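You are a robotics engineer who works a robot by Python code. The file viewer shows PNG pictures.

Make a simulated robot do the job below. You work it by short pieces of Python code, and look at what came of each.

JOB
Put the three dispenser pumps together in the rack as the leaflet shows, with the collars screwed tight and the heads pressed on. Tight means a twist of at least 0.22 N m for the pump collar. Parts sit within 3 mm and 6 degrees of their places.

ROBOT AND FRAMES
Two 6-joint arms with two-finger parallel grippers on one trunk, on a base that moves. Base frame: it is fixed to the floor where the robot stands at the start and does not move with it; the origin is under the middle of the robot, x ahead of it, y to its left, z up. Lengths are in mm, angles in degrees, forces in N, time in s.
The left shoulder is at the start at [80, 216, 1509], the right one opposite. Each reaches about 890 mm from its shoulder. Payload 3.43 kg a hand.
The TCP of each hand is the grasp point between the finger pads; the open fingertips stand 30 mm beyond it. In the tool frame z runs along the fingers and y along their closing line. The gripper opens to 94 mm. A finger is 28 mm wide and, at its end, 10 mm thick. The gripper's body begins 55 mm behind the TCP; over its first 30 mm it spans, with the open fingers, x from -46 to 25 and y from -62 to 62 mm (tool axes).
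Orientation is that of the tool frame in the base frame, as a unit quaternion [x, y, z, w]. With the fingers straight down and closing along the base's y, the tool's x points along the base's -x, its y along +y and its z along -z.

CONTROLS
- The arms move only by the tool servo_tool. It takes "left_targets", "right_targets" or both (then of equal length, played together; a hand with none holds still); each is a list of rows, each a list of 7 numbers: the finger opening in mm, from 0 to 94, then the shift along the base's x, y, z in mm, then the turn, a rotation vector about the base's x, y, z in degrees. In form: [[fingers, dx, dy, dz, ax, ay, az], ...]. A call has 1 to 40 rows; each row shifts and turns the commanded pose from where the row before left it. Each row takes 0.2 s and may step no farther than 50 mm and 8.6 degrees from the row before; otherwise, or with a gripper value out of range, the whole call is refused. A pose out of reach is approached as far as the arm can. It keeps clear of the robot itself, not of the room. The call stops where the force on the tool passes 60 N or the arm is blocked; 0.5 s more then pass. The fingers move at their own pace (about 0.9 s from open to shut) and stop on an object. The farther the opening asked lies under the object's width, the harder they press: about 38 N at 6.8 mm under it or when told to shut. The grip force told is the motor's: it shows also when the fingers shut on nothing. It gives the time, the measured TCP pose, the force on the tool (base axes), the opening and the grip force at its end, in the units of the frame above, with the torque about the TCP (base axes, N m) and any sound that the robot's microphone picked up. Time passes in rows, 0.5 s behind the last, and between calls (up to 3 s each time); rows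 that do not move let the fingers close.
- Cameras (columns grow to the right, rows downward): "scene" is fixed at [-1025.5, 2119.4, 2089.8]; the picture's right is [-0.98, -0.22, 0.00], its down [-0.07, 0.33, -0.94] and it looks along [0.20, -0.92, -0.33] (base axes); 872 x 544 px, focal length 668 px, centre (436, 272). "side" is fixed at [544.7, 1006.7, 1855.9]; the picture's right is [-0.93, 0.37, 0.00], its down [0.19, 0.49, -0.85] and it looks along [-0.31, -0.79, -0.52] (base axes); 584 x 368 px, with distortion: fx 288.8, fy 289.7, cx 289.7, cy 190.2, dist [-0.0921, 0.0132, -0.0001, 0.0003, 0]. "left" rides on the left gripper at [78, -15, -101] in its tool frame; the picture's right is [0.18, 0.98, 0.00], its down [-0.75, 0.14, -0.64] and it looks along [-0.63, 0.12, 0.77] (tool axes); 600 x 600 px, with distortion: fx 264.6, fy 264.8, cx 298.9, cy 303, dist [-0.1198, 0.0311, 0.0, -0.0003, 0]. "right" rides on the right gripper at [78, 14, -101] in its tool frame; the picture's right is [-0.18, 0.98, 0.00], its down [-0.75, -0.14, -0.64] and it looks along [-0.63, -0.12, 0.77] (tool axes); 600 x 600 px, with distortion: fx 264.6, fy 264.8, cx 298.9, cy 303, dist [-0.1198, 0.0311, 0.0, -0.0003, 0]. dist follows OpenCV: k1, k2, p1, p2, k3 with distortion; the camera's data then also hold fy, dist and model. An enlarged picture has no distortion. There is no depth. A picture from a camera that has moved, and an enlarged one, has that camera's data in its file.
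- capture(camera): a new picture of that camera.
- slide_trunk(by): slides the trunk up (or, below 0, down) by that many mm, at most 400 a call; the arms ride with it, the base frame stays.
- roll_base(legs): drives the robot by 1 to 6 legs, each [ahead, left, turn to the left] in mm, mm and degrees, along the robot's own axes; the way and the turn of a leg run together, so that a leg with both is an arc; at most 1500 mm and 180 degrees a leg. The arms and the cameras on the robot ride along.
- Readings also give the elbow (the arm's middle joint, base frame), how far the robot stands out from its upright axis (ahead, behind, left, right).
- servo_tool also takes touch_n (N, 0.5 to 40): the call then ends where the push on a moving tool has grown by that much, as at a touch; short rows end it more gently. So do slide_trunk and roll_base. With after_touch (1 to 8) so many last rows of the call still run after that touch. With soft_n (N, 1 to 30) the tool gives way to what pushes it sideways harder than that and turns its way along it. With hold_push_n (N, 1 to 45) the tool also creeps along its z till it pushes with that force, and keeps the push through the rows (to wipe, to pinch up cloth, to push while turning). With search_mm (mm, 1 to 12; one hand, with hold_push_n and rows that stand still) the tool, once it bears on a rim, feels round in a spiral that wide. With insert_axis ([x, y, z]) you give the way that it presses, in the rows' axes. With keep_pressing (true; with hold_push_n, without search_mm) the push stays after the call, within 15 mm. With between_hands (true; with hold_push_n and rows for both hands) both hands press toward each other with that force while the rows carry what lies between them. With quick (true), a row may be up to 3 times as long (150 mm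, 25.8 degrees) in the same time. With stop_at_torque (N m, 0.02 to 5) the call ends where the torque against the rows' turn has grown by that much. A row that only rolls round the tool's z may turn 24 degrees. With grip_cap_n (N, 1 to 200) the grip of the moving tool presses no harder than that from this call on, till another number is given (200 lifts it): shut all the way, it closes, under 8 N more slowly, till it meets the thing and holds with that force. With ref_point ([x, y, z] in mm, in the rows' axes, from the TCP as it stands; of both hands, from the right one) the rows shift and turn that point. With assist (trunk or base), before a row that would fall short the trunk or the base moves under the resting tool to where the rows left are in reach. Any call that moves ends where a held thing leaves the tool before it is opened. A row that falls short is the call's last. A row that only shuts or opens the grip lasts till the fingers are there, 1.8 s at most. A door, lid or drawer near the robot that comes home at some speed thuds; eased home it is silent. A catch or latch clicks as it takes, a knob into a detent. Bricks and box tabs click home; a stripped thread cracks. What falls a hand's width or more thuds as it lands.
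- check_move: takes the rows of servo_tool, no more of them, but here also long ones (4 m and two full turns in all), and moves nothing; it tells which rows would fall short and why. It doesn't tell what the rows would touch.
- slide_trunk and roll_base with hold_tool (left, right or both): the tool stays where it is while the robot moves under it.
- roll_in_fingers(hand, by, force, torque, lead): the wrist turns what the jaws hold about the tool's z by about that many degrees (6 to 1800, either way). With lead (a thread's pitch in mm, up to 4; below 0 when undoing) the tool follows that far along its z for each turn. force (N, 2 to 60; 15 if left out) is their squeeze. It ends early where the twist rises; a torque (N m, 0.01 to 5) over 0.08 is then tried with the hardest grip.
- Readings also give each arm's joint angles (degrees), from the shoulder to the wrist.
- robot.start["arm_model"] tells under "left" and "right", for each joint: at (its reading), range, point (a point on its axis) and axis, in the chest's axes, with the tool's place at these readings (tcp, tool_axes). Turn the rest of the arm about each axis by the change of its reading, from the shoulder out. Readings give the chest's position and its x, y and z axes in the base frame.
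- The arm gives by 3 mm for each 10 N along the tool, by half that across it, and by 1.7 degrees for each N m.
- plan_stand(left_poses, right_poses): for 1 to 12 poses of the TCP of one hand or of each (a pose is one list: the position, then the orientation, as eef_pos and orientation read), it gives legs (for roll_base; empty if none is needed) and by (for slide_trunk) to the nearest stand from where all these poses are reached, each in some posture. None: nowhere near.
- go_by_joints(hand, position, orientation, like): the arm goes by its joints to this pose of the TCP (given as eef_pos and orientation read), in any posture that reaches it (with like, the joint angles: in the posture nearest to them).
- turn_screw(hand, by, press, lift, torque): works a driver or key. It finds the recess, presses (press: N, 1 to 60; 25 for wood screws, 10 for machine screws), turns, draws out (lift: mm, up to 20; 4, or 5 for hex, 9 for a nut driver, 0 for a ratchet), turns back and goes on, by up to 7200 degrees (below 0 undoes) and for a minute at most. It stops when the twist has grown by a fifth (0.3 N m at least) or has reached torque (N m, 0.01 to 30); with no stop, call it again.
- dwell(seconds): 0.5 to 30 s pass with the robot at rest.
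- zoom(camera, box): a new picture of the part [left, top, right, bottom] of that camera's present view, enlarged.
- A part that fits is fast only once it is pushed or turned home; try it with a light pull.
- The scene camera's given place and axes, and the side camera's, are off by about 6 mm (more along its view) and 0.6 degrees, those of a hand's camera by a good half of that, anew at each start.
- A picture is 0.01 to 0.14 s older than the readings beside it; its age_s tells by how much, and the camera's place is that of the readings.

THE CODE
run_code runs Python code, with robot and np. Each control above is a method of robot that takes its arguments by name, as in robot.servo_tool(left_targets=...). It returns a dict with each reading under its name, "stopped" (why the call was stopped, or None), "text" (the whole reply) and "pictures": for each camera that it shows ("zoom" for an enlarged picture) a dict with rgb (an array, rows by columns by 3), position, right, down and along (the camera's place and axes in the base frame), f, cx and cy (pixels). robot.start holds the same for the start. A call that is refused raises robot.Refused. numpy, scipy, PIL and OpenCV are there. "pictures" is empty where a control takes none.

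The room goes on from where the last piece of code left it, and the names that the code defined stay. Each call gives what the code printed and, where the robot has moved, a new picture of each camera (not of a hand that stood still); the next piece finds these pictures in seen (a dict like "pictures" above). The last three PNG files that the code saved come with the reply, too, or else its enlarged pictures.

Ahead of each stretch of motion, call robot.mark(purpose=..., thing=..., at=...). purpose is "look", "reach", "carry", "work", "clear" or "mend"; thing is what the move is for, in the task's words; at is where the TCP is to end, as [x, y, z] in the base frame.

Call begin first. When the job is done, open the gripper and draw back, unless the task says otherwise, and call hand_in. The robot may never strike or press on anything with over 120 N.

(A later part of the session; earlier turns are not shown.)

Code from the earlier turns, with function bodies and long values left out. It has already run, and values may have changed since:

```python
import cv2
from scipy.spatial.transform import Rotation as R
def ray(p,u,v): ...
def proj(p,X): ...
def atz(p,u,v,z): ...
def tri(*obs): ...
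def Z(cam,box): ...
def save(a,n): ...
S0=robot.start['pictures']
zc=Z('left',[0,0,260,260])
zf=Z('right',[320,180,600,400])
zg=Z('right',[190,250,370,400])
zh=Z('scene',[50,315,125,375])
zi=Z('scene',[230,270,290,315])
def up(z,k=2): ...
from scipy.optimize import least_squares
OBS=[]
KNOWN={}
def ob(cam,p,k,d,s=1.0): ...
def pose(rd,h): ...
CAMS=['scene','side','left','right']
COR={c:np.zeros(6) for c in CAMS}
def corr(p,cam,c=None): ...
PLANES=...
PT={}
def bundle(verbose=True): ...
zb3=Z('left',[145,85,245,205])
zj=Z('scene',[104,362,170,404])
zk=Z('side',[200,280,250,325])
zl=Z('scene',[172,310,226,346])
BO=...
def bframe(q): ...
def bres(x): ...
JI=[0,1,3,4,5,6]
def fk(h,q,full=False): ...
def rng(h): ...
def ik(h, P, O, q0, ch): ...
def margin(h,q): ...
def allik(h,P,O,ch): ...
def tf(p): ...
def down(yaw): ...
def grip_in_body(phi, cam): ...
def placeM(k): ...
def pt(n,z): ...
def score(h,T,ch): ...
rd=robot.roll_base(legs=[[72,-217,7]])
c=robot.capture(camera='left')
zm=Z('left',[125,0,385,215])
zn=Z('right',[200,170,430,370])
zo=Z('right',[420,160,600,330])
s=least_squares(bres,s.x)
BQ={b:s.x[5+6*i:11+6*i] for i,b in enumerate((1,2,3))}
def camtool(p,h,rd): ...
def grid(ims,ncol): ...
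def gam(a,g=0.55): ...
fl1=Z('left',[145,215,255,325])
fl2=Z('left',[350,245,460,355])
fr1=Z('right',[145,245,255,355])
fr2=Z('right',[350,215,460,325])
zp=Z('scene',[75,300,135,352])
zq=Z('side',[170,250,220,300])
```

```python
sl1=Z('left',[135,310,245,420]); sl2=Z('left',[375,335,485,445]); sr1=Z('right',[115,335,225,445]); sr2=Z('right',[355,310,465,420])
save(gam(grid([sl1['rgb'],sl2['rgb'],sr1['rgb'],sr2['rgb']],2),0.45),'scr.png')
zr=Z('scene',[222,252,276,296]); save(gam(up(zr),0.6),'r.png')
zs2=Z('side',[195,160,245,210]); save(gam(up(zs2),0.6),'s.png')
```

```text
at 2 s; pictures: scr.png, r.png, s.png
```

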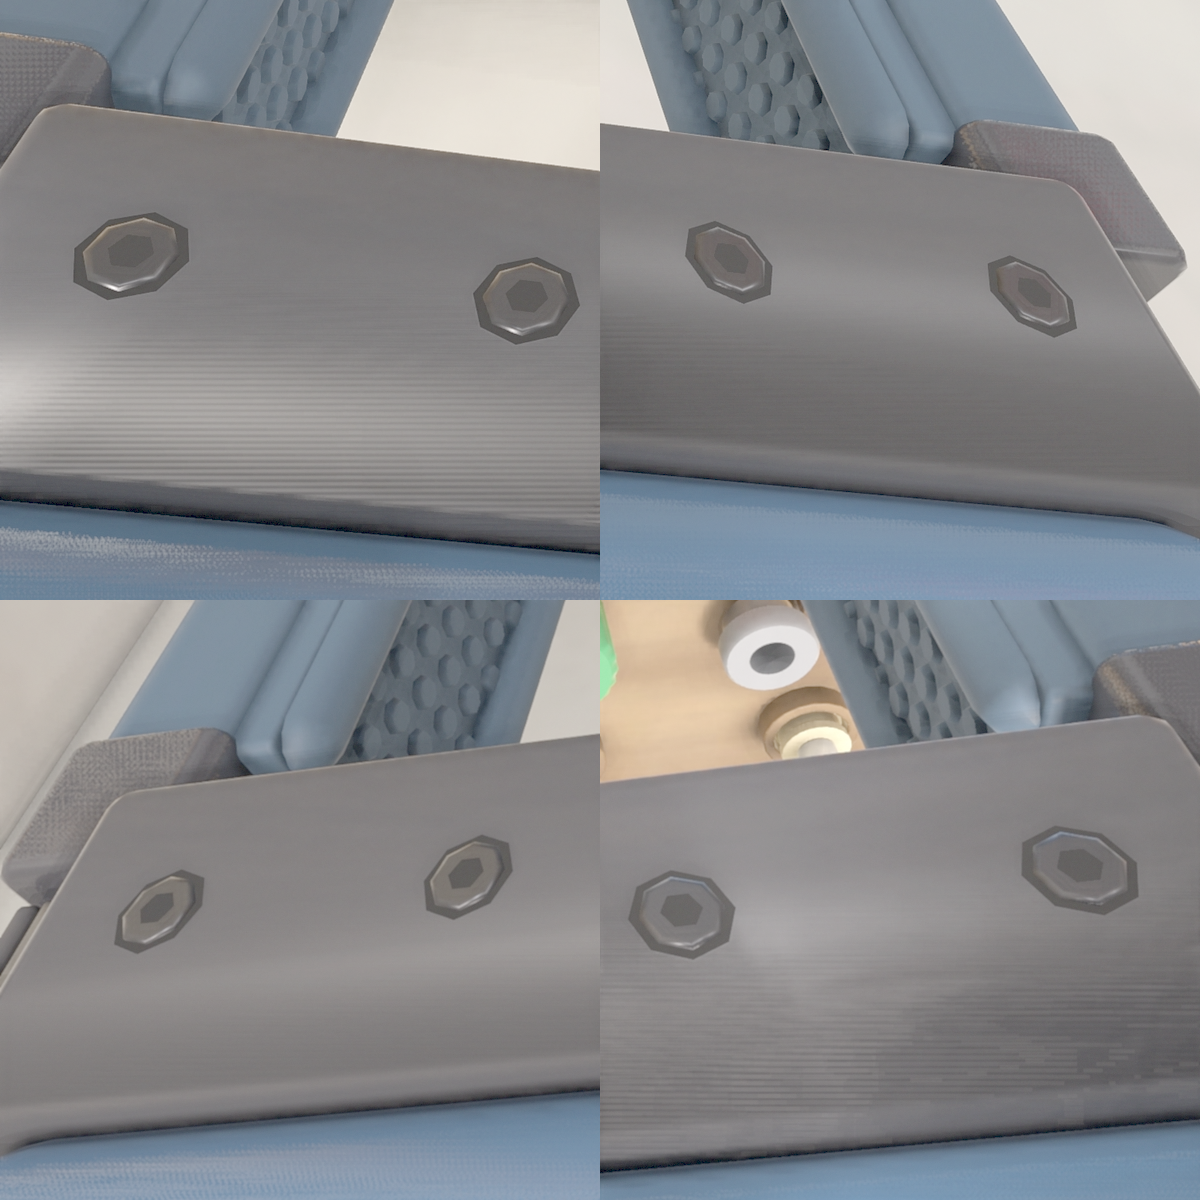

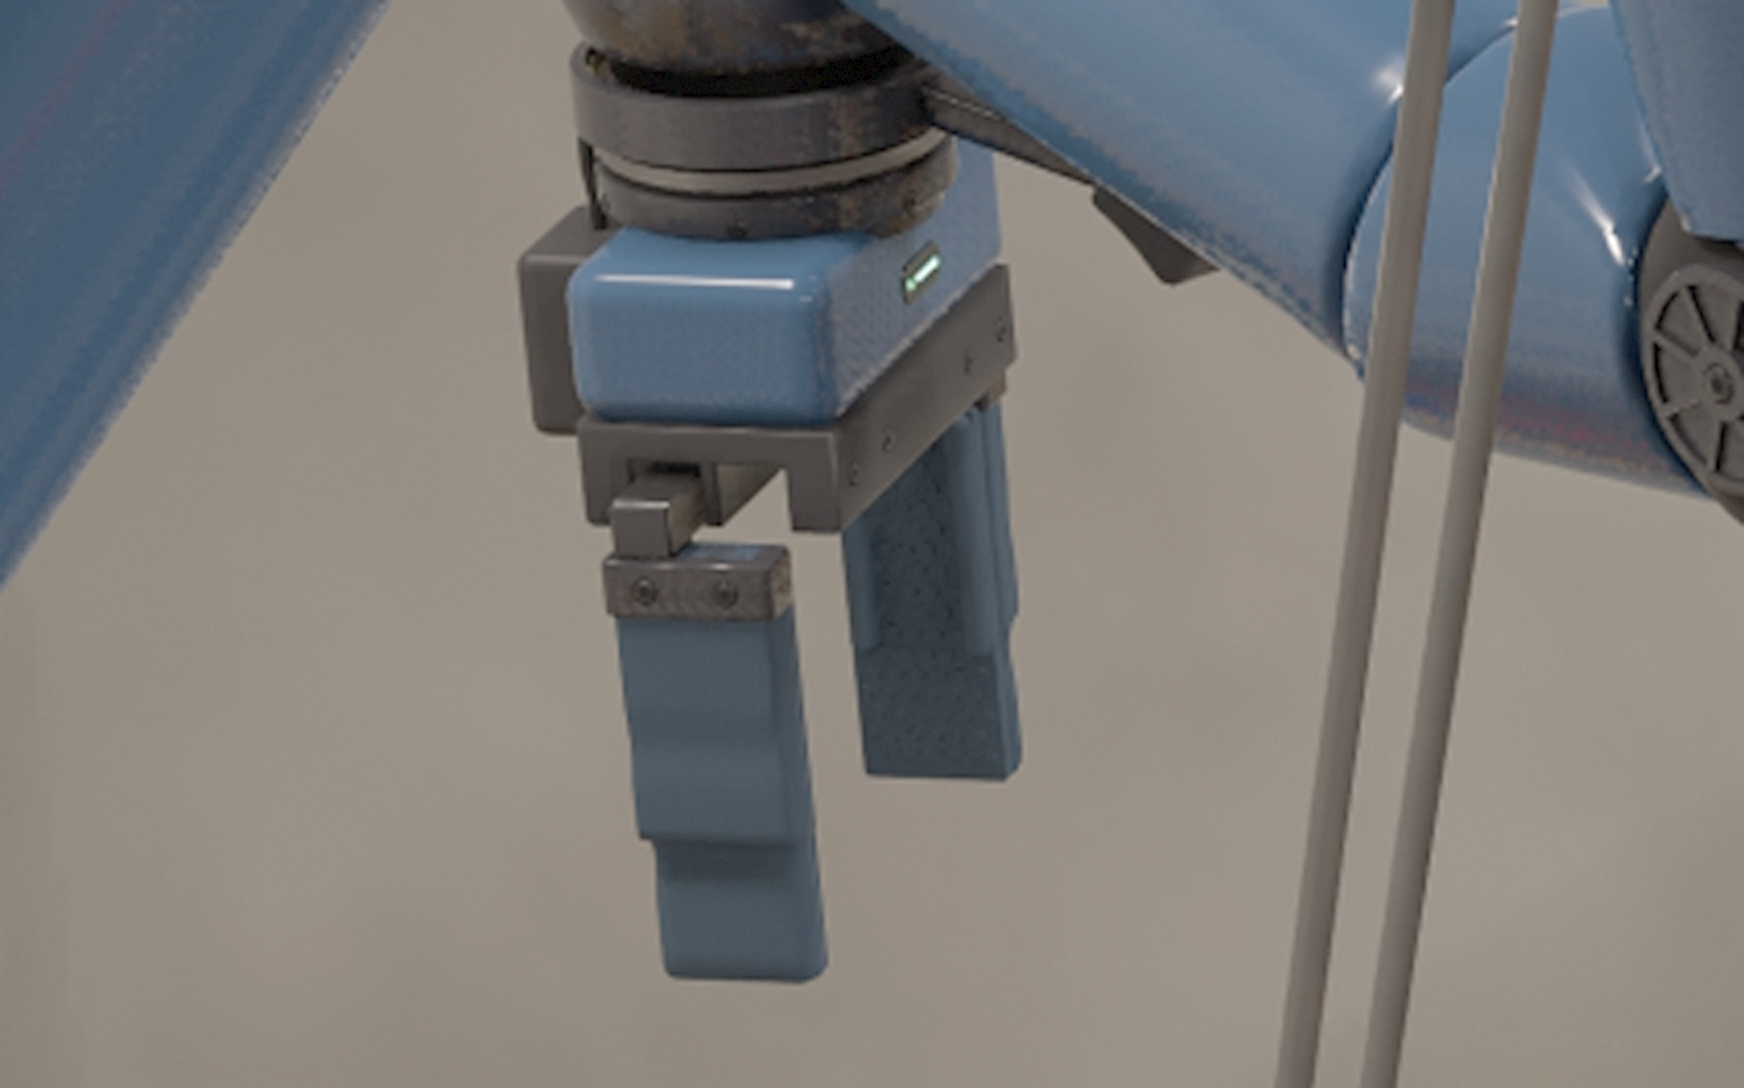

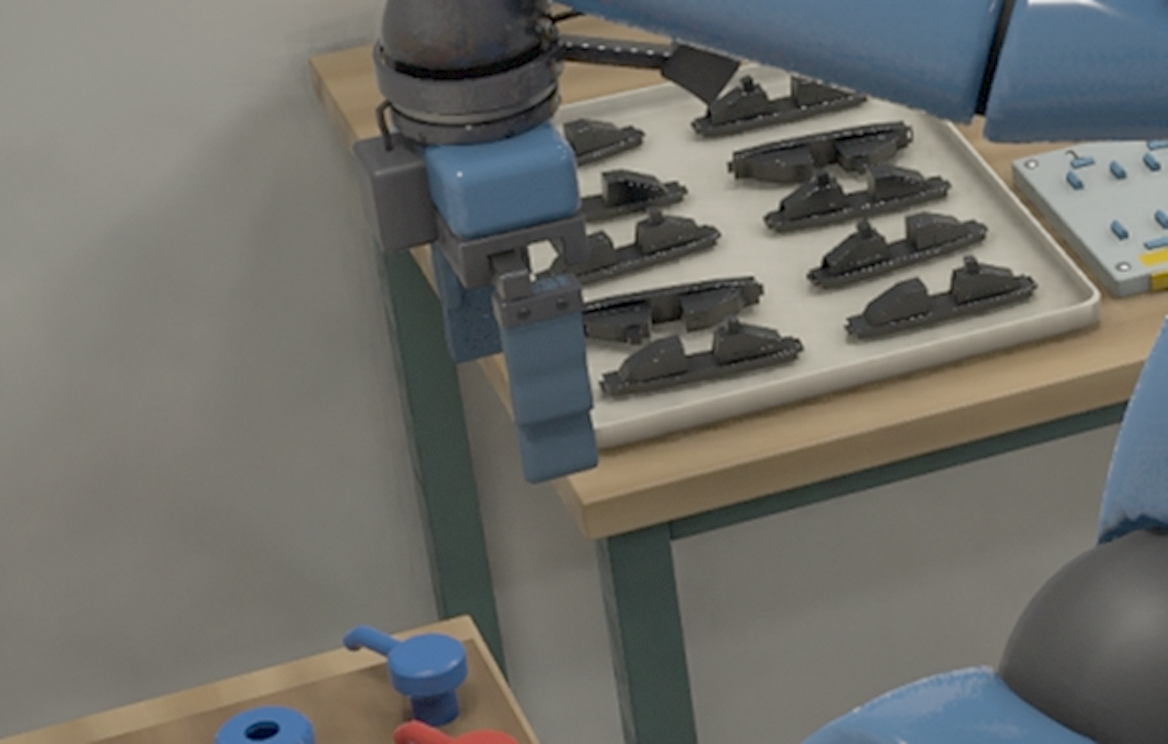

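```python
def mount(h):
    sg=-1 if h=='left' else 1
    az=np.radians(10.6)*sg; pi_=np.radians(40.0)
    rad=np.array([np.cos(az),np.sin(az),0]); right=np.array([-np.sin(az),np.cos(az),0])
    along=-rad*np.sin(pi_)+np.array([0,0,1])*np.cos(pi_); dn=np.cross(along,right)
    return rad*79.5+np.array([0,0,-101.4]),np.stack([right,dn,along],1)
POSES={}; POSED={}
def pkey(p): return tuple(np.round(p['position'],2))
def campose(p,h):
    t,M=mount(h); C=R.from_matrix(np.stack([p['right'],p['down'],p['along']],1))
    Q=C*R.from_matrix(M).inv(); return np.array(p['position'])-Q.apply(t),Q
def addpose(h,p,rd=None):
    P,Q=campose(p,h)
    if rd is not None:
        P2,Q2=pose(rd,h); P=(P+P2)/2; Q=R.concatenate([Q,Q2]).mean()
    k=pkey(p); POSES[k]=(h,P,Q.as_matrix()); POSED.setdefault(k,np.zeros(6)); return k
kL0=addpose('left',S0['left'],robot.start); kR0=addpose('right',S0['right'],robot.start)
kL1=addpose('left',zm,rd); kR1=addpose('right',zn,rd)
def rv(v): return cv2.Rodrigues(np.radians(np.array(v,float)))[0]
def tpose(k,d=None):
    h,P,O=POSES[k]; d=POSED[k] if d is None else d
    return P+d[3:],rv(d[:3])@O
def camat(p,h,P,O,c=None):
    c=COR[h] if c is None else c
    t,M=mount(h); q=dict(p); M2=O@M@rv(c[:3])
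    q['right'],q['down'],q['along']=M2.T; q['position']=P+O@(t+M@c[3:]); return q
def cc(p,cam):
    if cam in('scene','side'): return corr(p,cam)
    k=pkey(p)
    P,O=tpose(k) if k in POSES else (campose(p,cam)[0],campose(p,cam)[1].as_matrix())
    return camat(p,cam,P,O)
GEO=np.array([13,30,0, 23,30,52,-60, 7,15,-42.]) # w,zt,g0, sx,sa,sb,sz, fx,fy,fz
def tpt(n,G,gap=94):
    t,a,b=n
    if t=='pad': return np.array([a*G[0],b*(gap/2+G[2]),G[1]])
    if t=='scr': return np.array([G[3],b*G[4 if a==0 else 5],G[6]])
    if t=='fs': return np.array([a*G[7],b*(gap/2+G[8]),G[9]])
TOBS=[] # cam,pic,posekey(None for own hand),name,u,v,sigma,gap
def tob(cam,p,k,key,d,s=1.,gap=94):
    q={a:b for a,b in p.items() if a!='rgb'}
    TOBS.append((cam,q,key,[n for n in d],np.array([d[n] for n in d],float)/k,s,gap))
tob('left',fl1,1,None,{('pad',1,-1):(399,80),('pad',-1,-1):(402,308)},2.5); tob('left',fl2,1,None,{('pad',1,1):(192,75),('pad',-1,1):(105,268)},2.5)
tob('right',fr1,1,None,{('pad',1,-1):(367,72),('pad',-1,-1):(458,266)},2.5); tob('right',fr2,1,None,{('pad',1,1):(170,82),('pad',-1,1):(167,310)},2.5)
tob('left',sl1,1,None,{('scr',1,-1):(131,255.5),('scr',0,-1):(526.5,300)},1); tob('left',sl2,1,None,{('scr',0,1):(129,262),('scr',1,1):(432.5,296)},1)
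tob('right',sr1,1,None,{('scr',1,-1):(159,311.5),('scr',0,-1):(468.5,276.5)},1); tob('right',sr2,1,None,{('scr',0,1):(81.5,314),('scr',1,1):(480,270)},1)
tob('scene',zp,2,kL1,{('scr',1,1):(769,429),('scr',0,1):(826,386),('scr',0,-1):(965,284),('scr',1,-1):(1021,242),('fs',-1,1):(523,566),('fs',1,1):(609,567),('pad',-1,-1):(929,705),('pad',1,-1):(1070,711)},1)
tob('scene',zr,2,kR1,{('scr',1,1):(853,474),('scr',0,1):(887,440),('scr',0,-1):(967,362),('scr',1,-1):(1002,328),('fs',-1,1):(644,592),('fs',1,1):(724,594),('pad',-1,-1):(866,775),('pad',1,-1):(1004,780)},1)
tob('scene',zh,1,kL0,{('scr',1,1):(365,204),('scr',0,1):(398,184),('scr',0,-1):(478,135),('scr',1,-1):(510,116),('fs',-1,1):(251,262),('fs',1,1):(287,266),('pad',-1,-1):(481,321),('pad',1,-1):(543,328)},1)
tob('scene',zi,1,kR0,{('scr',1,1):(384,200),('scr',0,1):(407,181),('fs',-1,1):(274,257),('fs',1,1):(312,260),('pad',-1,-1):(421,347),('pad',1,-1):(490,353)},1)
tob('side',zq,2,kL1,{('fs',-1,1):(582,437),('fs',1,1):(648,413)},.7); tob('side',zk,2,kL0,{('fs',-1,1):(315,497),('fs',1,1):(398,471)},.7); tob('side',zs2,2,kR1,{('fs',-1,1):(523,313),('fs',1,1):(562,303)},.7)
ob('side',zq,2,{'sbl':(997,281),'sfl':(1158,221),'RBbl':(971,314),'RKbl':(945,56),'B1m1T':(704,431),'B1m1B':(720,431),'B1tip':(1002,456),'leafT':(468,669),'LTbr':(553,526)},1)
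ob('right',zo,2,dict(sbr=(244,705))); ob('right',zg,2,dict(sbr=(1080,606))); ob('right',zf,2,dict(sbr=(125,744)))
OBS[:]=[o for o in OBS if o[4] not in('Lo','Li','Ro','Ri','b1tip','b2tip','b3tip')]; KNOWN.clear()
for n in ('Lo','Li','Ro','Ri','b1tip','b2tip','b3tip'): PT.pop(n,None)
from scipy.sparse import lil_matrix
def bundle(verbose=True,show=None):
    global GEO
    cnt={}
    for o in OBS: cnt.setdefault(o[4],[]).append(o)
    inpl={n for pl_ in PLANES for n in pl_}
    multi=lambda n: len({pkey(o[1]) for o in cnt[n]})>1
    names=[n for n in cnt if n in inpl or multi(n)]
    keys=list(POSES); ki={k:i for i,k in enumerate(keys)}
    x0=[COR[c] for c in CAMS]+[GEO]+[POSED[k] for k in keys]
    for n in names:
        if n in PT: X=PT[n]
        elif multi(n): X=tri(*[(cc(o[1],o[0]),o[2],o[3]) for o in cnt[n]])[0]
        else: o=cnt[n][0]; X=atz(cc(o[1],o[0]),o[2],o[3],850)
        x0.append(X)
    x0=np.concatenate(x0); idx={n:i for i,n in enumerate(names)}; o1=24+len(GEO); o2=o1+6*len(keys)
    groups={}
    for o in OBS:
        if o[4] in idx: groups.setdefault(id(o[1]),[]).append(o)
    blocks=[]; labels=[]
    ci=lambda c: list(range(6*CAMS.index(c),6*CAMS.index(c)+6)); kk=lambda k: list(range(o1+6*ki[k],o1+6*ki[k]+6)); pi_=lambda n: list(range(o2+3*idx[n],o2+3*idx[n]+3)); gi=list(range(24,o1))
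    for g in groups.values():
        cam,p=g[0][0],g[0][1]; uv=np.array([[o[2],o[3]] for o in g]); sg=np.array([[o[5]] for o in g]); hand=cam in('left','right')
        def f(v,cam=cam,p=p,uv=uv,sg=sg,hand=hand):
            q=camat(p,cam,*tpose(pkey(p),v[6:12]),v[:6]) if hand else corr(p,cam,v[:6])
            return ((proj(q,v[12 if hand else 6:].reshape(-1,3))-uv)/sg).ravel()
        blocks.append((f,ci(cam)+(kk(pkey(p)) if hand else [])+sum([pi_(o[4]) for o in g],[]),True)); labels+= [(cam,o[4]) for o in g]
    for cam,p,key,ns,uv,sg,gap in TOBS:
        def f(v,cam=cam,p=p,key=key,ns=ns,uv=uv,sg=sg,gap=gap):
            X=np.array([tpt(n,v[6:6+len(gi)],gap) for n in ns])
            if key is None: q=camat(p,cam,np.zeros(3),np.eye(3),v[:6])
            else: P,O=tpose(key,v[-6:]); X=X@O.T+P; q=corr(p,cam,v[:6])
            return ((proj(q,X)-uv)/sg).ravel()
        blocks.append((f,ci(cam)+gi+(kk(key) if key is not None else []),True)); labels+=[(cam,n) for n in ns]
    for c in CAMS: blocks.append((lambda v,s=np.array([.6,.6,.6,6,6,12]) if c in('scene','side') else np.array([.35,.35,.35,2.5,2.5,4]): v/s,ci(c),False))
    blocks.append((lambda v: np.array([(v[1]-30)/.7,v[2]/.7]),gi,False))
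    for k in keys: blocks.append((lambda v: v/np.array([.1,.1,.1,.55,.55,.55]),kk(k),False))
    for pl_ in PLANES:
        ii=[pi_(n)[2] for n in pl_ if n in idx]
        if len(ii)>1: blocks.append((lambda v:(v-v.mean())/.2,ii,False))
    x=x0.copy()
    for it in range(12):
        Hs=np.eye(len(x))*1e-6; gv=np.zeros(len(x)); rs=[]
        for f,ii,rob in blocks:
            v=x[ii]; r=f(v); J=np.stack([(f(v+1e-3*e)-r)/1e-3 for e in np.eye(len(v))],1)
            w=1/np.sqrt(1+(r/1.5)**2) if rob else np.ones(len(r))
            Hs[np.ix_(ii,ii)]+=J.T@(J*w[:,None]); gv[ii]+=J.T@(w*r)
            if rob: rs.append(r)
        dx=-np.linalg.solve(Hs,gv); x+=dx
        if np.abs(dx).max()<0.02: break
    sd_=np.sqrt(np.diag(np.linalg.inv(Hs)))
    for c in CAMS: COR[c]=x[ci(c)]
    GEO=x[gi]
    for k in keys: POSED[k]=x[kk(k)]
    for n in names: PT[n]=x[pi_(n)]
    r=np.concatenate(rs).reshape(-1,2)
    if verbose:
        print(COR,'\nGEO',GEO,'\nposes',[POSED[k] for k in keys[-6:]])
        for n in (show or names): print(n,PT[n].round(1),sd_[pi_(n)].round(1) if show else '',end=' | ')
        print(); print('rms',np.sqrt((r**2).mean()),[(l,e.round(1)) for l,e in zip(labels,r) if np.abs(e).max()>2.2])
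bundle(show=['h1','h2','h3','ball1','ball3','sp2t','B3tip','cG','hG','LTbl','RTfl'])
def bres(x):
    W,Hh,T,L,N=x[:5]; r=[]
    for i,b in enumerate((1,2,3)):
        q=x[5+6*i:11+6*i]; M=bframe(q); sg=1 if b==1 else -1
        for cam,p,d in BO[b]:
            pc=cc(p,cam)
            for k,uv in d.items():
                l=[-L,0,0] if k=='tip' else [N,0,0] if k=='neck' else [T if k[2]=='T' else 0, sg*W*(1 if k[0]=='p' else -1), Hh*k[1]]
                X=q[:3]+M@l; r+=list((proj(pc,X)[0]-np.array(uv)/2)*np.linalg.norm(X-pc['position'])/pc['f'])
    return np.array(r)
s=least_squares(bres,s.x); print(s.x[:5]); BQ={b:s.x[5+6*i:11+6*i] for i,b in enumerate((1,2,3))}; print(BQ); print(np.sqrt((s.fun**2).mean()),np.abs(s.fun).max())
```

```text
{'scene': array([-0.43,  0.32, -0.17,  3.04, -2.59,  1.69]), 'side': array([-0.27, -0.16, -0.26, -5.1 ,  0.33,  6.76]), 'left': array([ 0.3 , -0.05, -0.12, -0.62,  0.45,  0.05]), 'right': array([-0.03,  0.18,  0.15, -0.27, -0.45,  0.81])} 
GEO [ 13.69  29.99   0.73  24.27  21.56  39.33 -64.04   7.49  15.77 -48.53] 
poses [array([ 0.02,  0.07,  0.02, -0.49, -0.28, -0.02]), array([-0.02,  0.01, -0.01,  0.15, -0.06,  0.18]), array([-0.03, -0.05, -0.02,  0.47,  0.36,  0.06]), array([-0.05, -0.  , -0.04, -0.15,  0.02, -0.23])]
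h1 [472.2 -79.7 901.4] [0.5 0.6 0.8] | h2 [ 482.7 -164.7  901.3] [0.6 0.9 0.8] | h3 [ 492.4 -247.9  901.5] [0.5 0.6 0.8] | ball1 [403.3  62.3 816.4] [0.8 1.1 1. ] | ball3 [388.5 220.9 816.4] [0.8 1.  1. ] | sp2t [464.8 148.1 861.6] [0.8 1.1 1. ] | B3tip [616.9 242.1 824.3] [0.6 0.5 1. ] | cG [ 614.3 -457.7  833.4] [0.7 0.7 0.9] | hG [ 454.4 -397.   838.6] [0.5 0.5 0.9] | LTbl [616.8 291.8 806.3] [0.6 0.5 0.9] | RTfl [ 419.1 -351.2  806.3] [0.5 0.5 0.8] | 
rms 0.4682334252126872 [(('scene', ('pad', 1, -1)), array([3.1, 0.3]))]
[16.88 16.51  4.65 83.94 20.92]
{1: array([588.17,  62.65, 824.77,  -4.22,   3.78,   0.19]), 2: array([512.27, 144.26, 824.91, 220.92,   4.02,   0.05]), 3: array([533.44, 234.39, 824.76, 185.28,   0.27,   0.26])}
0.2771758942921258 0.966707839349539
at 2 s; pictures: none, as the robot has not moved
```

```python
from scipy.spatial.transform import Slerp
from scipy.ndimage import gaussian_filter1d
CMD={'left':tpose(kL1),'right':tpose(kR1)}; GAP={'left':94.,'right':94.}; LAST=rd
def chest():
    a=LAST['chest axes'][0]; c=LAST['chest position']; return (c[0],c[1],c[2],np.degrees(np.arctan2(a[1],a[0])))
def qnow(h): return np.array([LAST[h+'_joint angles'][j] for j in JI])
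def fkw(h,q):
    ch=chest(); Rc=R.from_euler('z',ch[3],degrees=True).as_matrix(); P,O=fk(h,q)
    return Rc@P+np.array(ch[:3]),R.from_matrix(Rc@O).as_matrix()
def ang(A,B): return np.degrees(R.from_matrix(B@A.T).magnitude())
def dense(start,wps,blend=12,step=40,rot=8.0):
    W=[start]+list(wps); Ps=[];Qs=[]
    for (p0,o0),(p1,o1) in zip(W[:-1],W[1:]):
        L=max(np.linalg.norm(p1-p0),ang(o0,o1)*step/rot); n=max(1,int(np.ceil(L)))
        t=np.arange(n)/n; Ps.append(p0+np.outer(t,p1-p0)); Qs.append(Slerp([0,1],R.from_matrix([o0,o1]))(t).as_quat())
    Ps=np.vstack(Ps+[W[-1][0]]); Qs=np.vstack(Qs+[R.from_matrix(W[-1][1]).as_quat()])
    for i in range(1,len(Qs)):
        if Qs[i]@Qs[i-1]<0: Qs[i]*=-1
    if blend>0 and len(W)>2:
        k=int(4*blend); A=np.hstack([Ps,Qs]); A=np.vstack([np.repeat(A[:1],k,0),A,np.repeat(A[-1:],k,0)])
        A=gaussian_filter1d(A,blend,axis=0,mode='nearest'); Ps,Qs=A[:,:3],A[:,3:]
    return Ps,R.from_quat(Qs)
def plan(h,wps,blend=10,step=40,rot=8.0,start=None,ease=(0.4,0.25),nmin=1):
    start=start or CMD[h]
    Ps,Q=dense(start,wps,blend,step,rot)
    d=np.maximum(np.linalg.norm(np.diff(Ps,axis=0),axis=1)/step,np.degrees((Q[1:]*Q[:-1].inv()).magnitude())/rot)
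    s_=np.r_[0,np.cumsum(d+1e-9)]; n=nmin
    while True:
        v=np.minimum(1,np.minimum(ease[0]*(1+np.arange(n)),ease[1]*(n-np.arange(n))))
        if v.sum()>=s_[-1]: break
        n+=1
    t=np.clip(np.cumsum(v)/v.sum()*s_[-1],0,s_[-1])
    P=np.stack([np.interp(t,s_,Ps[:,i]) for i in range(3)],1); O=Slerp(s_,Q)(t).as_matrix()
    out=list(zip(P,O)); out[-1]=(np.array(wps[-1][0],float),wps[-1][1]); return out
def torows(h,path,gap=None,start=None):
    p0,o0=start or CMD[h]; rows=[]
    g=np.broadcast_to(GAP[h] if gap is None else gap,(len(path),))
    for (p,o),gg in zip(path,g):
        rows.append([float(gg),*map(float,p-p0),*map(float,np.degrees(R.from_matrix(o@o0.T).as_rotvec()))]); p0,o0=p,o
    return rows
def qpath(h,path,q=None):
    q=qnow(h) if q is None else q; out=[]; worst=(999,0,0)
    for i,(p,o) in enumerate(path):
        q,e=ik(h,p,o,q,chest()); out.append(q); m=-99 if e>1 else round(margin(h,q),1)
        if m<worst[0]: worst=(m,i,q.round(0))
    return np.array(out),worst
def report(h,r):
    P,Q=pose(r,h); O=Q.as_matrix()
    print(h,'t',r['time_s'],'stop:',r['stopped'],'| pos',P,'err',P-CMD[h][0],'rot err',np.degrees(R.from_matrix(O@CMD[h][1].T).as_rotvec()),'F',r[h+'_ft_force'],'T',r[h+'_torque'],'gap',r[h+'_finger_gap'],'grip',r[h+'_grip_force'],'chest z',r['chest position'][2])
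    known=('time_s','left_','right_','trunk','robot x','stands','chest')
    ex=[l for l in r['text'].split('\n') if not l.startswith(known)]
    if ex: print('   ',ex)
def run(h,path,gap=None,**kw):
    global LAST
    rows=torows(h,path,gap)
    for i in range(0,len(rows),40):
        r=robot.servo_tool(**{h+'_targets':rows[i:i+40]},**kw); LAST=r
        if r['stopped']: break
    GAP[h]=rows[-1][0]; CMD[h]=path[-1]; report(h,r)
    if r['stopped']: P,Q=pose(r,h); CMD[h]=(P,Q.as_matrix())
    return r
def fingers(h,g,n=1,**kw): return run(h,[CMD[h]]*n,g,**kw)
def flange_grip(phi,cam,a0,ut=-10):
    c,s_=np.cos(np.radians(phi)),np.sin(np.radians(phi))
    z=np.array([-c,0,-s_]); x=cam*np.array([s_,0,-c]); G=np.stack([x,np.cross(z,x),z],1)
    tipc=np.array([a0,0,ut+28*c])+14*np.array([s_,0,-c]); return tipc-30*z,G
d=PT['RBfl']-PT['RBfr']+PT['RKfl']-PT['RKfr']+PT['sfl']-PT['sfr']+PT['RBbl']-PT['RBbr']; print('rack yaw',np.degrees(np.arctan2(-d[0],d[1])))
d=PT['h1']-PT['h3']; print(np.degrees(np.arctan2(-d[0],d[1])),np.linalg.norm(d))
g3,G3=flange_grip(80,1,-4); M=bframe(BQ[3]); pick=(BQ[3][:3]+M@g3,M@G3); print(g3,pick)
path=plan('left',[(pick[0]-60*pick[1][:,2],pick[1]),pick])
print(len(path),qpath('left',path)[1]); print(robot.check_move(left_targets=torows('left',path,50))['text'])
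```

```text
rack yaw 6.959196712337308
6.865057702381971 169.41261556792523
[15.    0.   21.98] (array([518.6 , 233.11, 846.8 ]), array([[-0.98, -0.09,  0.17],
       [-0.09,  1.  ,  0.01],
       [-0.17, -0.  , -0.99]]))
9 (np.float64(8.8), 0, array([  17.,   26.,   81.,    1., -106.,  -17.]))
every row is in reach
at 2 s; pictures: scene, side
```

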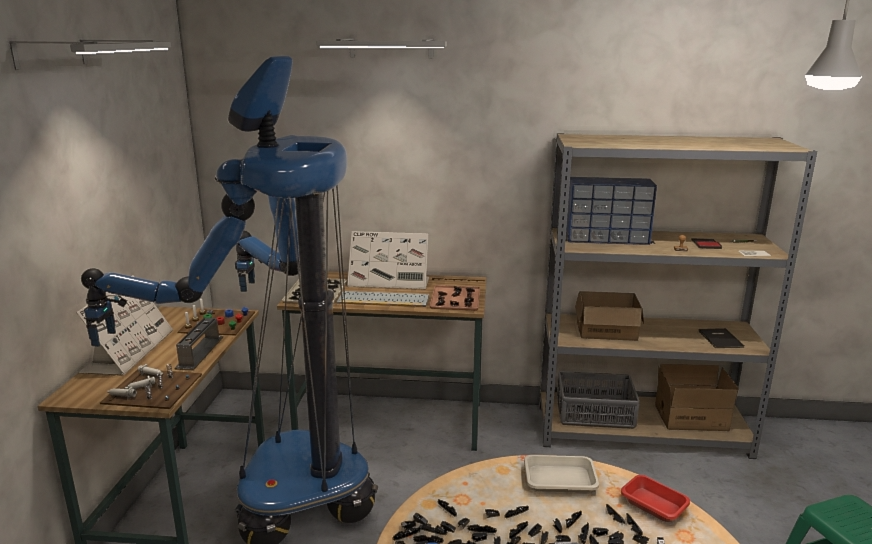

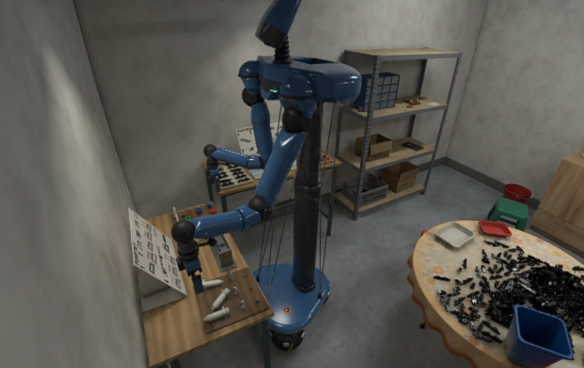

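```python
robot.mark(purpose='reach',thing='first pump body',at=list(map(float,pick[0])))
path=plan('left',[(pick[0]-75*pick[1][:,2],pick[1]),(pick[0]-32*pick[1][:,2],pick[1])])
r=run('left',path,48)
```

```text
left t 4.6 stop: None | pos [516.5 228.7 879.6] err [ 3.3  -4.05  1.26] rot err [0.12 0.22 0.23] F [0.4, 0.3, -1.0] T [0.0, 0.01, -0.01] gap 48.2 grip 0.0 chest z 1508.4
    ["left joints allow a turn about the tool's z of: [140.0, -200.0]"]
at 5 s; pictures: scene, right, left, side
```

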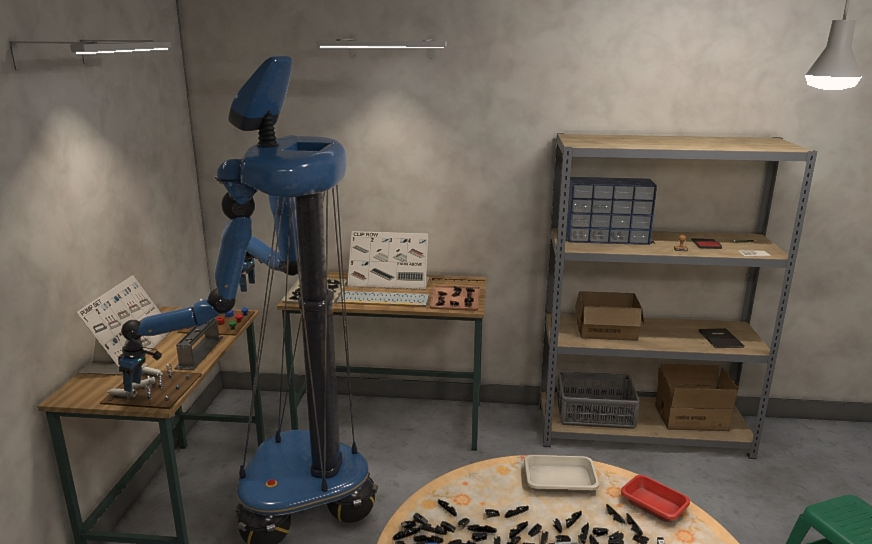

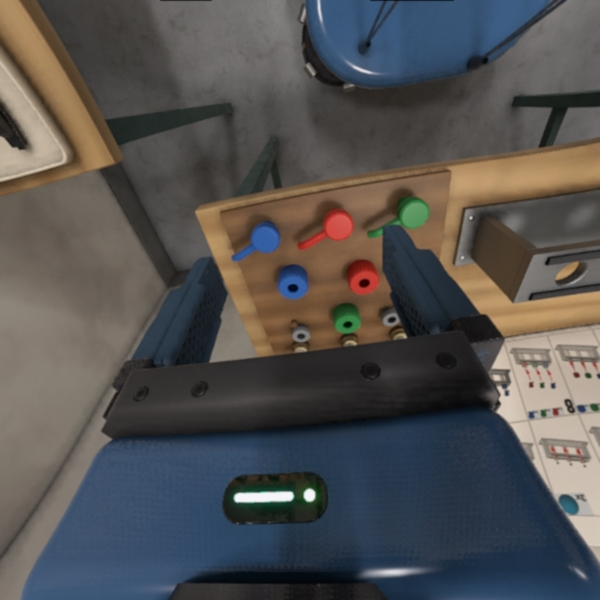

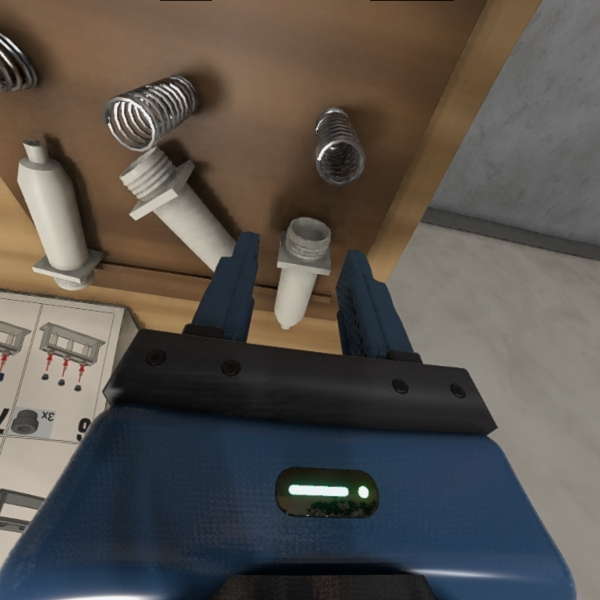

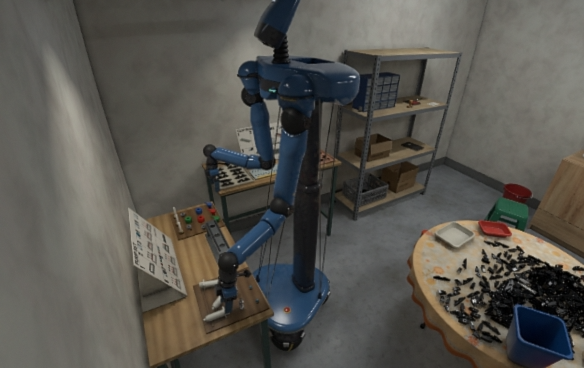

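```python
print(r['chest position'],r['chest axes'],r['right_eef_pos'])
kL2=addpose('left',seen['left'],r); kR2=addpose('right',seen['right'],r)
print(POSES[kL2][1],campose(seen['left'],'left')[0],POSES[kR2][1])
def draw(z,cam,pts=(),lines=(),k=2,g=1.0):
    im=up(z,k) if k!=1 else z['rgb'].copy()
    if g!=1: im=gam(im,g)
    im=np.ascontiguousarray(im); q=cc(z,cam)
    for L in lines:
        uv=proj(q,L)*k-0.5; cv2.polylines(im,[np.round(uv*16).astype(np.int32)],False,(0,255,0),1,cv2.LINE_AA,4)
    for X in pts:
        u,v=proj(q,X)[0]*k-0.5; cv2.drawMarker(im,(int(round(u)),int(round(v))),(255,0,255),cv2.MARKER_CROSS,9,1)
    return im
def circ(c,r_,n=(0,0,1)):
    n=np.array(n,float); n/=np.linalg.norm(n); a=np.cross(n,[1,0.01,0.02]); a/=np.linalg.norm(a); b=np.cross(n,a); t=np.linspace(0,2*np.pi,49)
    return np.array(c)+r_*(np.outer(np.cos(t),a)+np.outer(np.sin(t),b))
z1=Z('left',[225,200,385,345]); z2=Z('left',[90,60,250,230]); z3=Z('left',[280,90,400,210])
save(draw(z1,'left',[PT[n] for n in PT if n[:2]=='B3']),'t1.png')
save(draw(z2,'left',[PT[n] for n in PT if n[:2]=='B2'],[circ(PT['sp2t'],10)]),'t2.png')
save(draw(z3,'left',[],[circ(PT['sp3t'],10)]),'t3.png')
```

```text
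[85.3, -206.9, 1508.4] [[0.9923, 0.1238, -0.0001], [-0.1238, 0.9923, -0.0001], [0.0001, 0.0001, 1.0]] [426.1, -516.5, 999.1]
[516.17 229.11 879.3 ] [515.85 229.51 878.99] [ 426.5  -516.86  999.32]
at 5 s; pictures: t1.png, t2.png, t3.png
```

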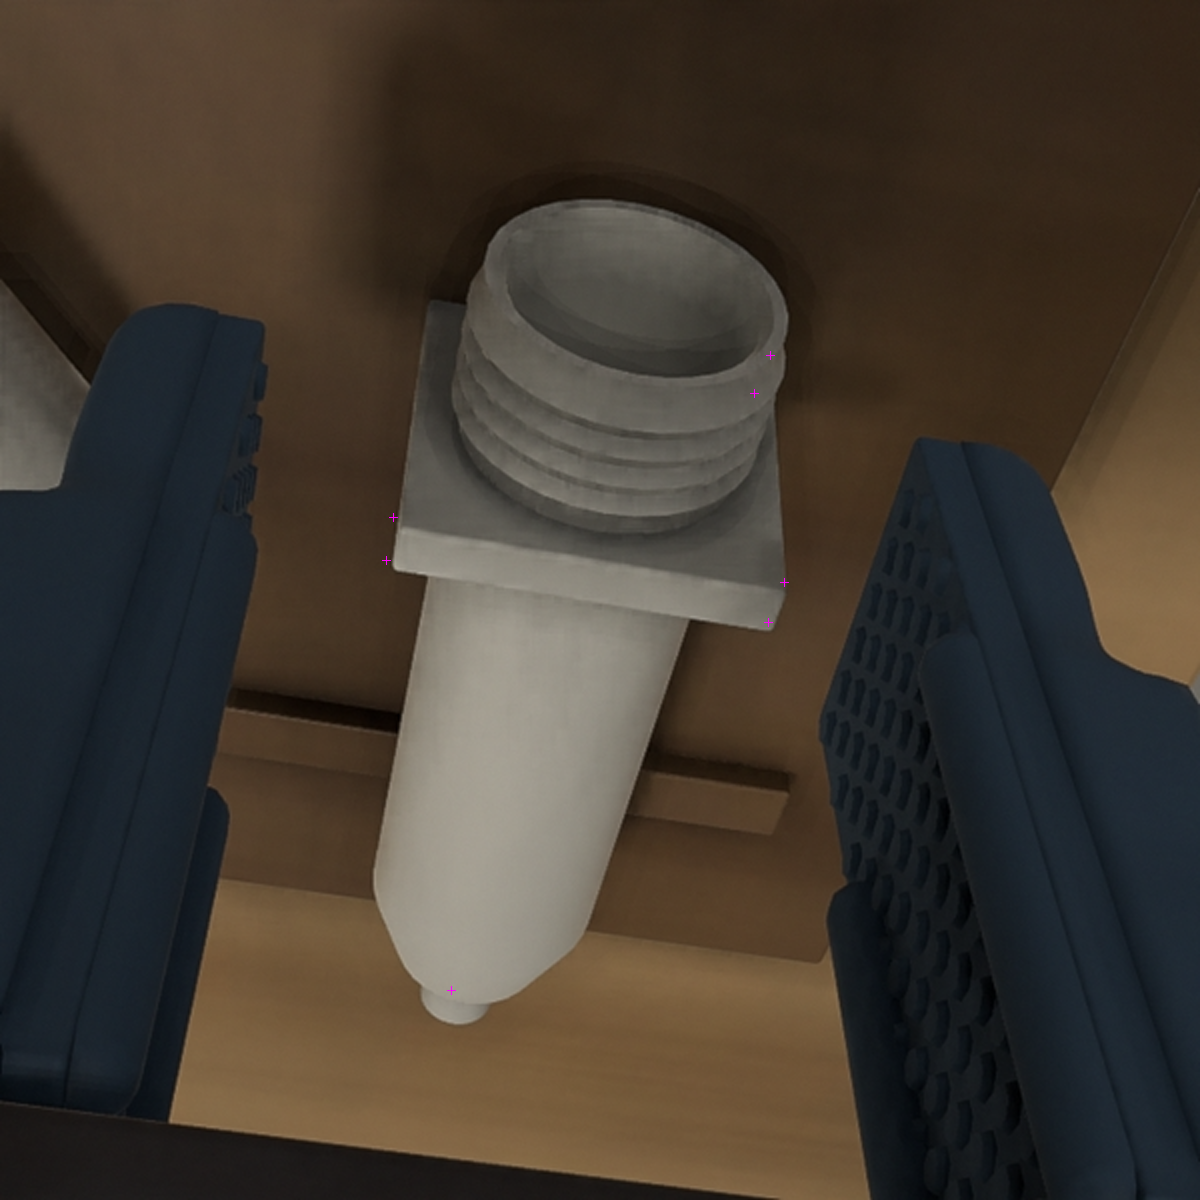

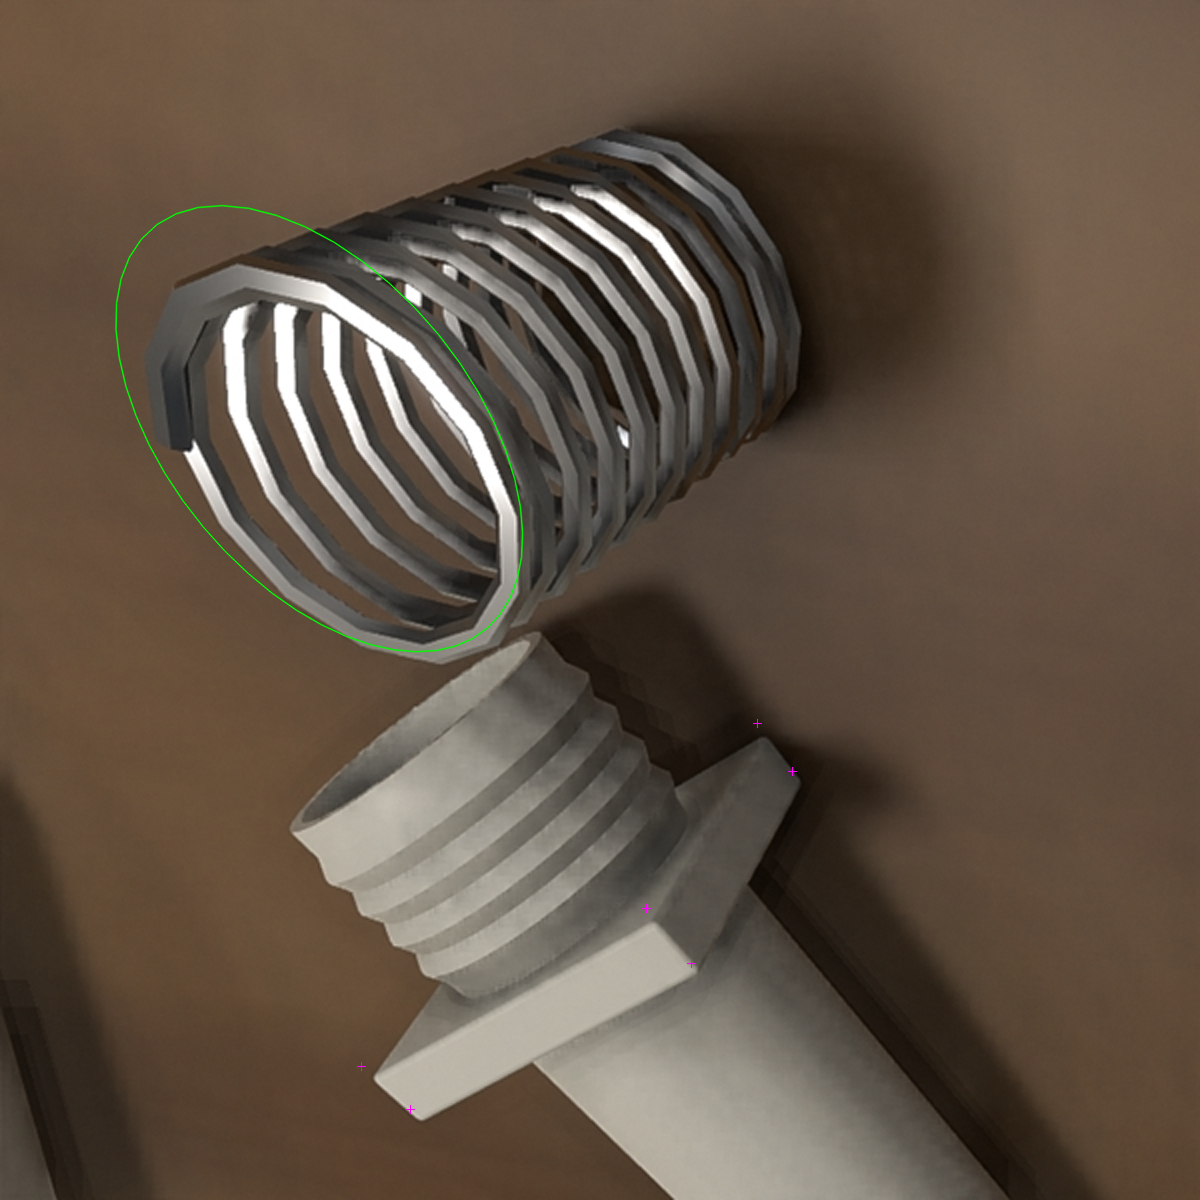

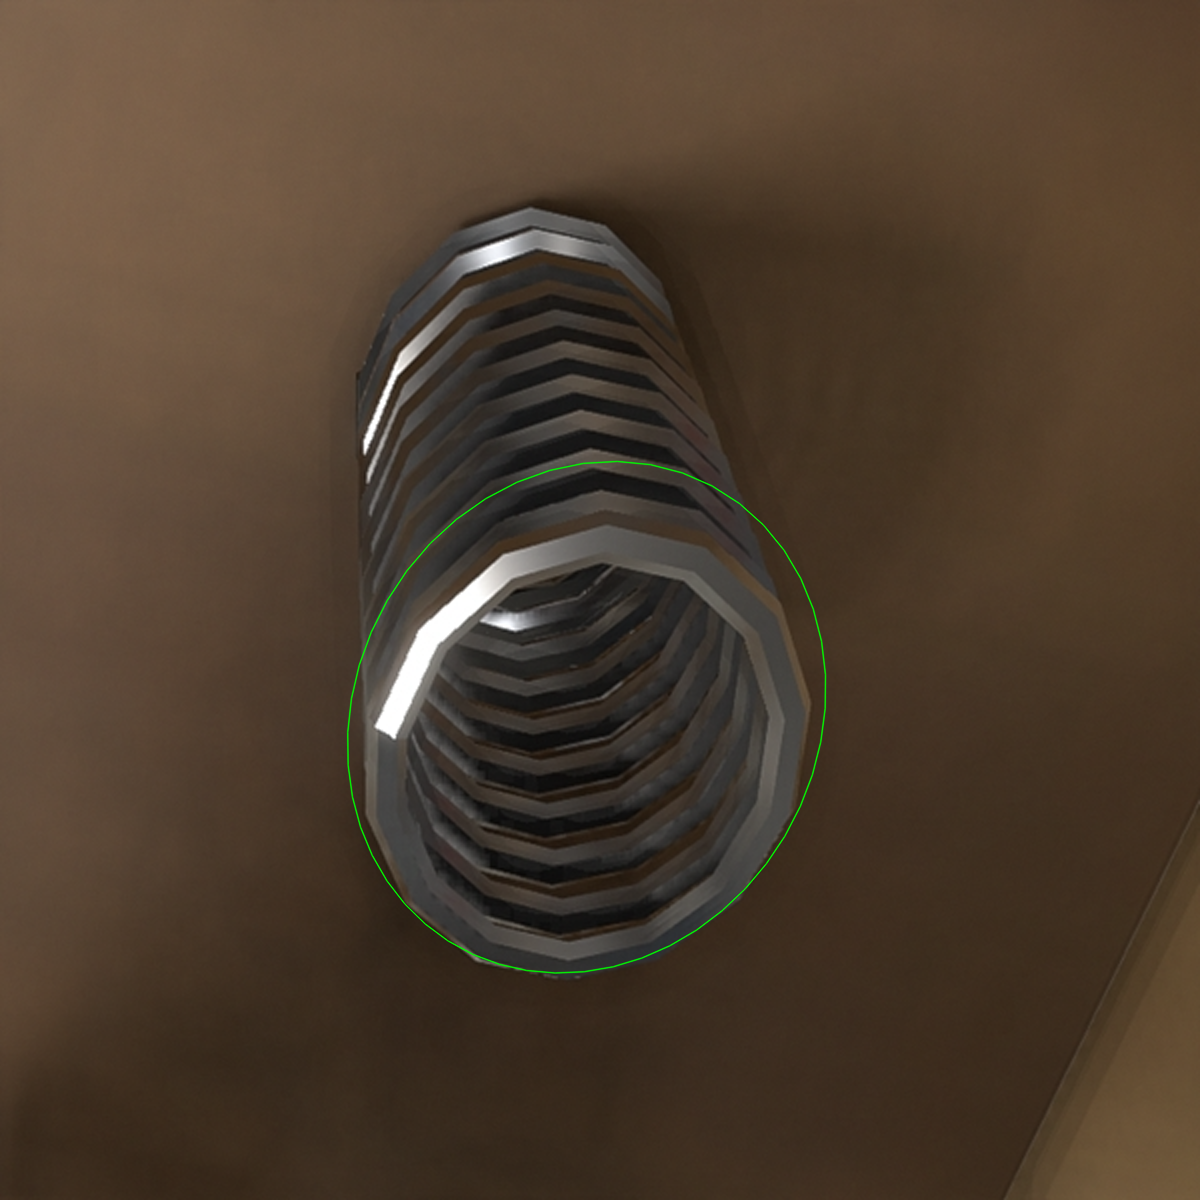

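```python
d3={('m',1,'T'):(399,528),('m',1,'B'):(392,570),('p',1,'T'):(787,590),('p',1,'B'):(773,631),('m',-1,'T'):(429,299),'neck':(637,288)}
d2={('m',1,'T'):(373,1078),('m',1,'B'):(421,1122),('p',1,'T'):(654,920),('p',1,'B'):(698,972),('p',-1,'T'):(766,736),('p',-1,'B'):(802,783),'neck':(417,734)}
for b,z,d in((3,z1,d3),(2,z2,d2)):
    BO[b].append(('left',z,d)); ob('left',z,2,{f'B{b}'+(k if isinstance(k,str) else f'{k[0]}{k[1]}{k[2]}'):v for k,v in d.items()},1.5)
ob('left',z1,2,dict(bar1=(789,791),bar2=(772,835),LTbl=(822,963)),1.5); ob('left',z2,2,dict(sp2t=(346,460)),3); ob('left',z3,2,dict(sp3t=(587,745)),3)
bundle(show=['h1','h2','h3','ball1','ball3','sp2t','sp3t','B3tip','LTbl'])
s=least_squares(bres,s.x); print(s.x[:5]); BQ={b:s.x[5+6*i:11+6*i] for i,b in enumerate((1,2,3))}; print(BQ); print(np.sqrt((s.fun**2).mean()),np.abs(s.fun).max())
CMD['left']=tpose(kL2); CMD['right']=tpose(kR2)
M=bframe(BQ[3]); pick=(BQ[3][:3]+M@g3,M@G3)
r=run('left',plan('left',[(pick[0]-18*pick[1][:,2],pick[1]),pick],blend=5,step=15),48)
def near(cam,X,half,asp=1.0):
    p=robot.capture(camera=cam)['pictures'][cam]; u,v=proj(cc(p,cam),X)[0]; H_,W_=p['rgb'].shape[:2]
    hw=half; hh=half*H_/W_
    u=np.clip(u,hw,W_-hw); v=np.clip(v,hh,H_-hh)
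    return Z(cam,[u-hw,v-hh,u+hw,v+hh])
za_=near('scene',BQ[3][:3]+[0,0,20],36); zb_=near('left',BQ[3][:3],90)
```

```text
{'scene': array([-0.43,  0.32, -0.16,  3.03, -2.19,  1.03]), 'side': array([-0.27, -0.16, -0.25, -5.06,  0.25,  6.25]), 'left': array([ 0.33, -0.06, -0.11, -0.62,  0.57, -0.09]), 'right': array([-0.03,  0.18,  0.15, -0.26, -0.36,  0.69])} 
GEO [ 13.69  29.89   0.75  24.24  21.57  39.36 -64.17   7.49  15.84 -48.66] 
poses [array([ 0.04,  0.04,  0.02, -0.32, -0.11,  0.04]), array([-0.02, -0.  , -0.01,  0.19, -0.01,  0.19]), array([-0.  , -0.07, -0.01,  0.64,  0.5 ,  0.12]), array([-0.04, -0.01, -0.04, -0.12,  0.07, -0.16]), array([-0.06,  0.07, -0.03, -0.41, -0.42, -0.2 ]), array([0., 0., 0., 0., 0., 0.])]
h1 [472.3 -79.5 901.6] [0.5 0.5 0.8] | h2 [ 482.8 -164.5  901.5] [0.6 0.8 0.8] | h3 [ 492.5 -247.7  901.7] [0.5 0.5 0.8] | ball1 [403.4  62.5 816.6] [0.8 1.1 1. ] | ball3 [388.7 221.2 816.6] [0.8 1.  1. ] | sp2t [464.8 148.2 861.3] [0.5 0.5 0.9] | sp3t [457.6 227.5 861.2] [0.4 0.4 0.9] | B3tip [617.1 242.3 824.4] [0.5 0.5 0.9] | LTbl [616.9 292.1 806.7] [0.5 0.4 0.8] | 
rms 0.4651202457959032 [(('scene', ('pad', 1, -1)), array([3.1, 0.4]))]
[16.87 16.54  4.66 83.94 20.71]
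{1: array([588.31,  62.85, 824.95,  -4.21,   3.79,   0.17]), 2: array([512.41, 144.46, 825.09, 220.94,   4.03,   0.05]), 3: array([533.6 , 234.53, 824.85, 185.3 ,   0.24,   0.26])}
0.2623759140530713 0.9912396300024341
left t 6.0 stop: None | pos [517.8 234.2 846.6] err [-0.95  0.94 -0.29] rot err [ 0.27 -0.21  0.11] F [0.9, 0.4, -0.4] T [-0.03, -0.02, -0.06] gap 48.2 grip 0.1 chest z 1508.4
    ["left joints allow a turn about the tool's z of: [140.0, -200.0]"]
at 6 s; pictures: scene, left, side, 057_zoom.png, 059_zoom.png
```

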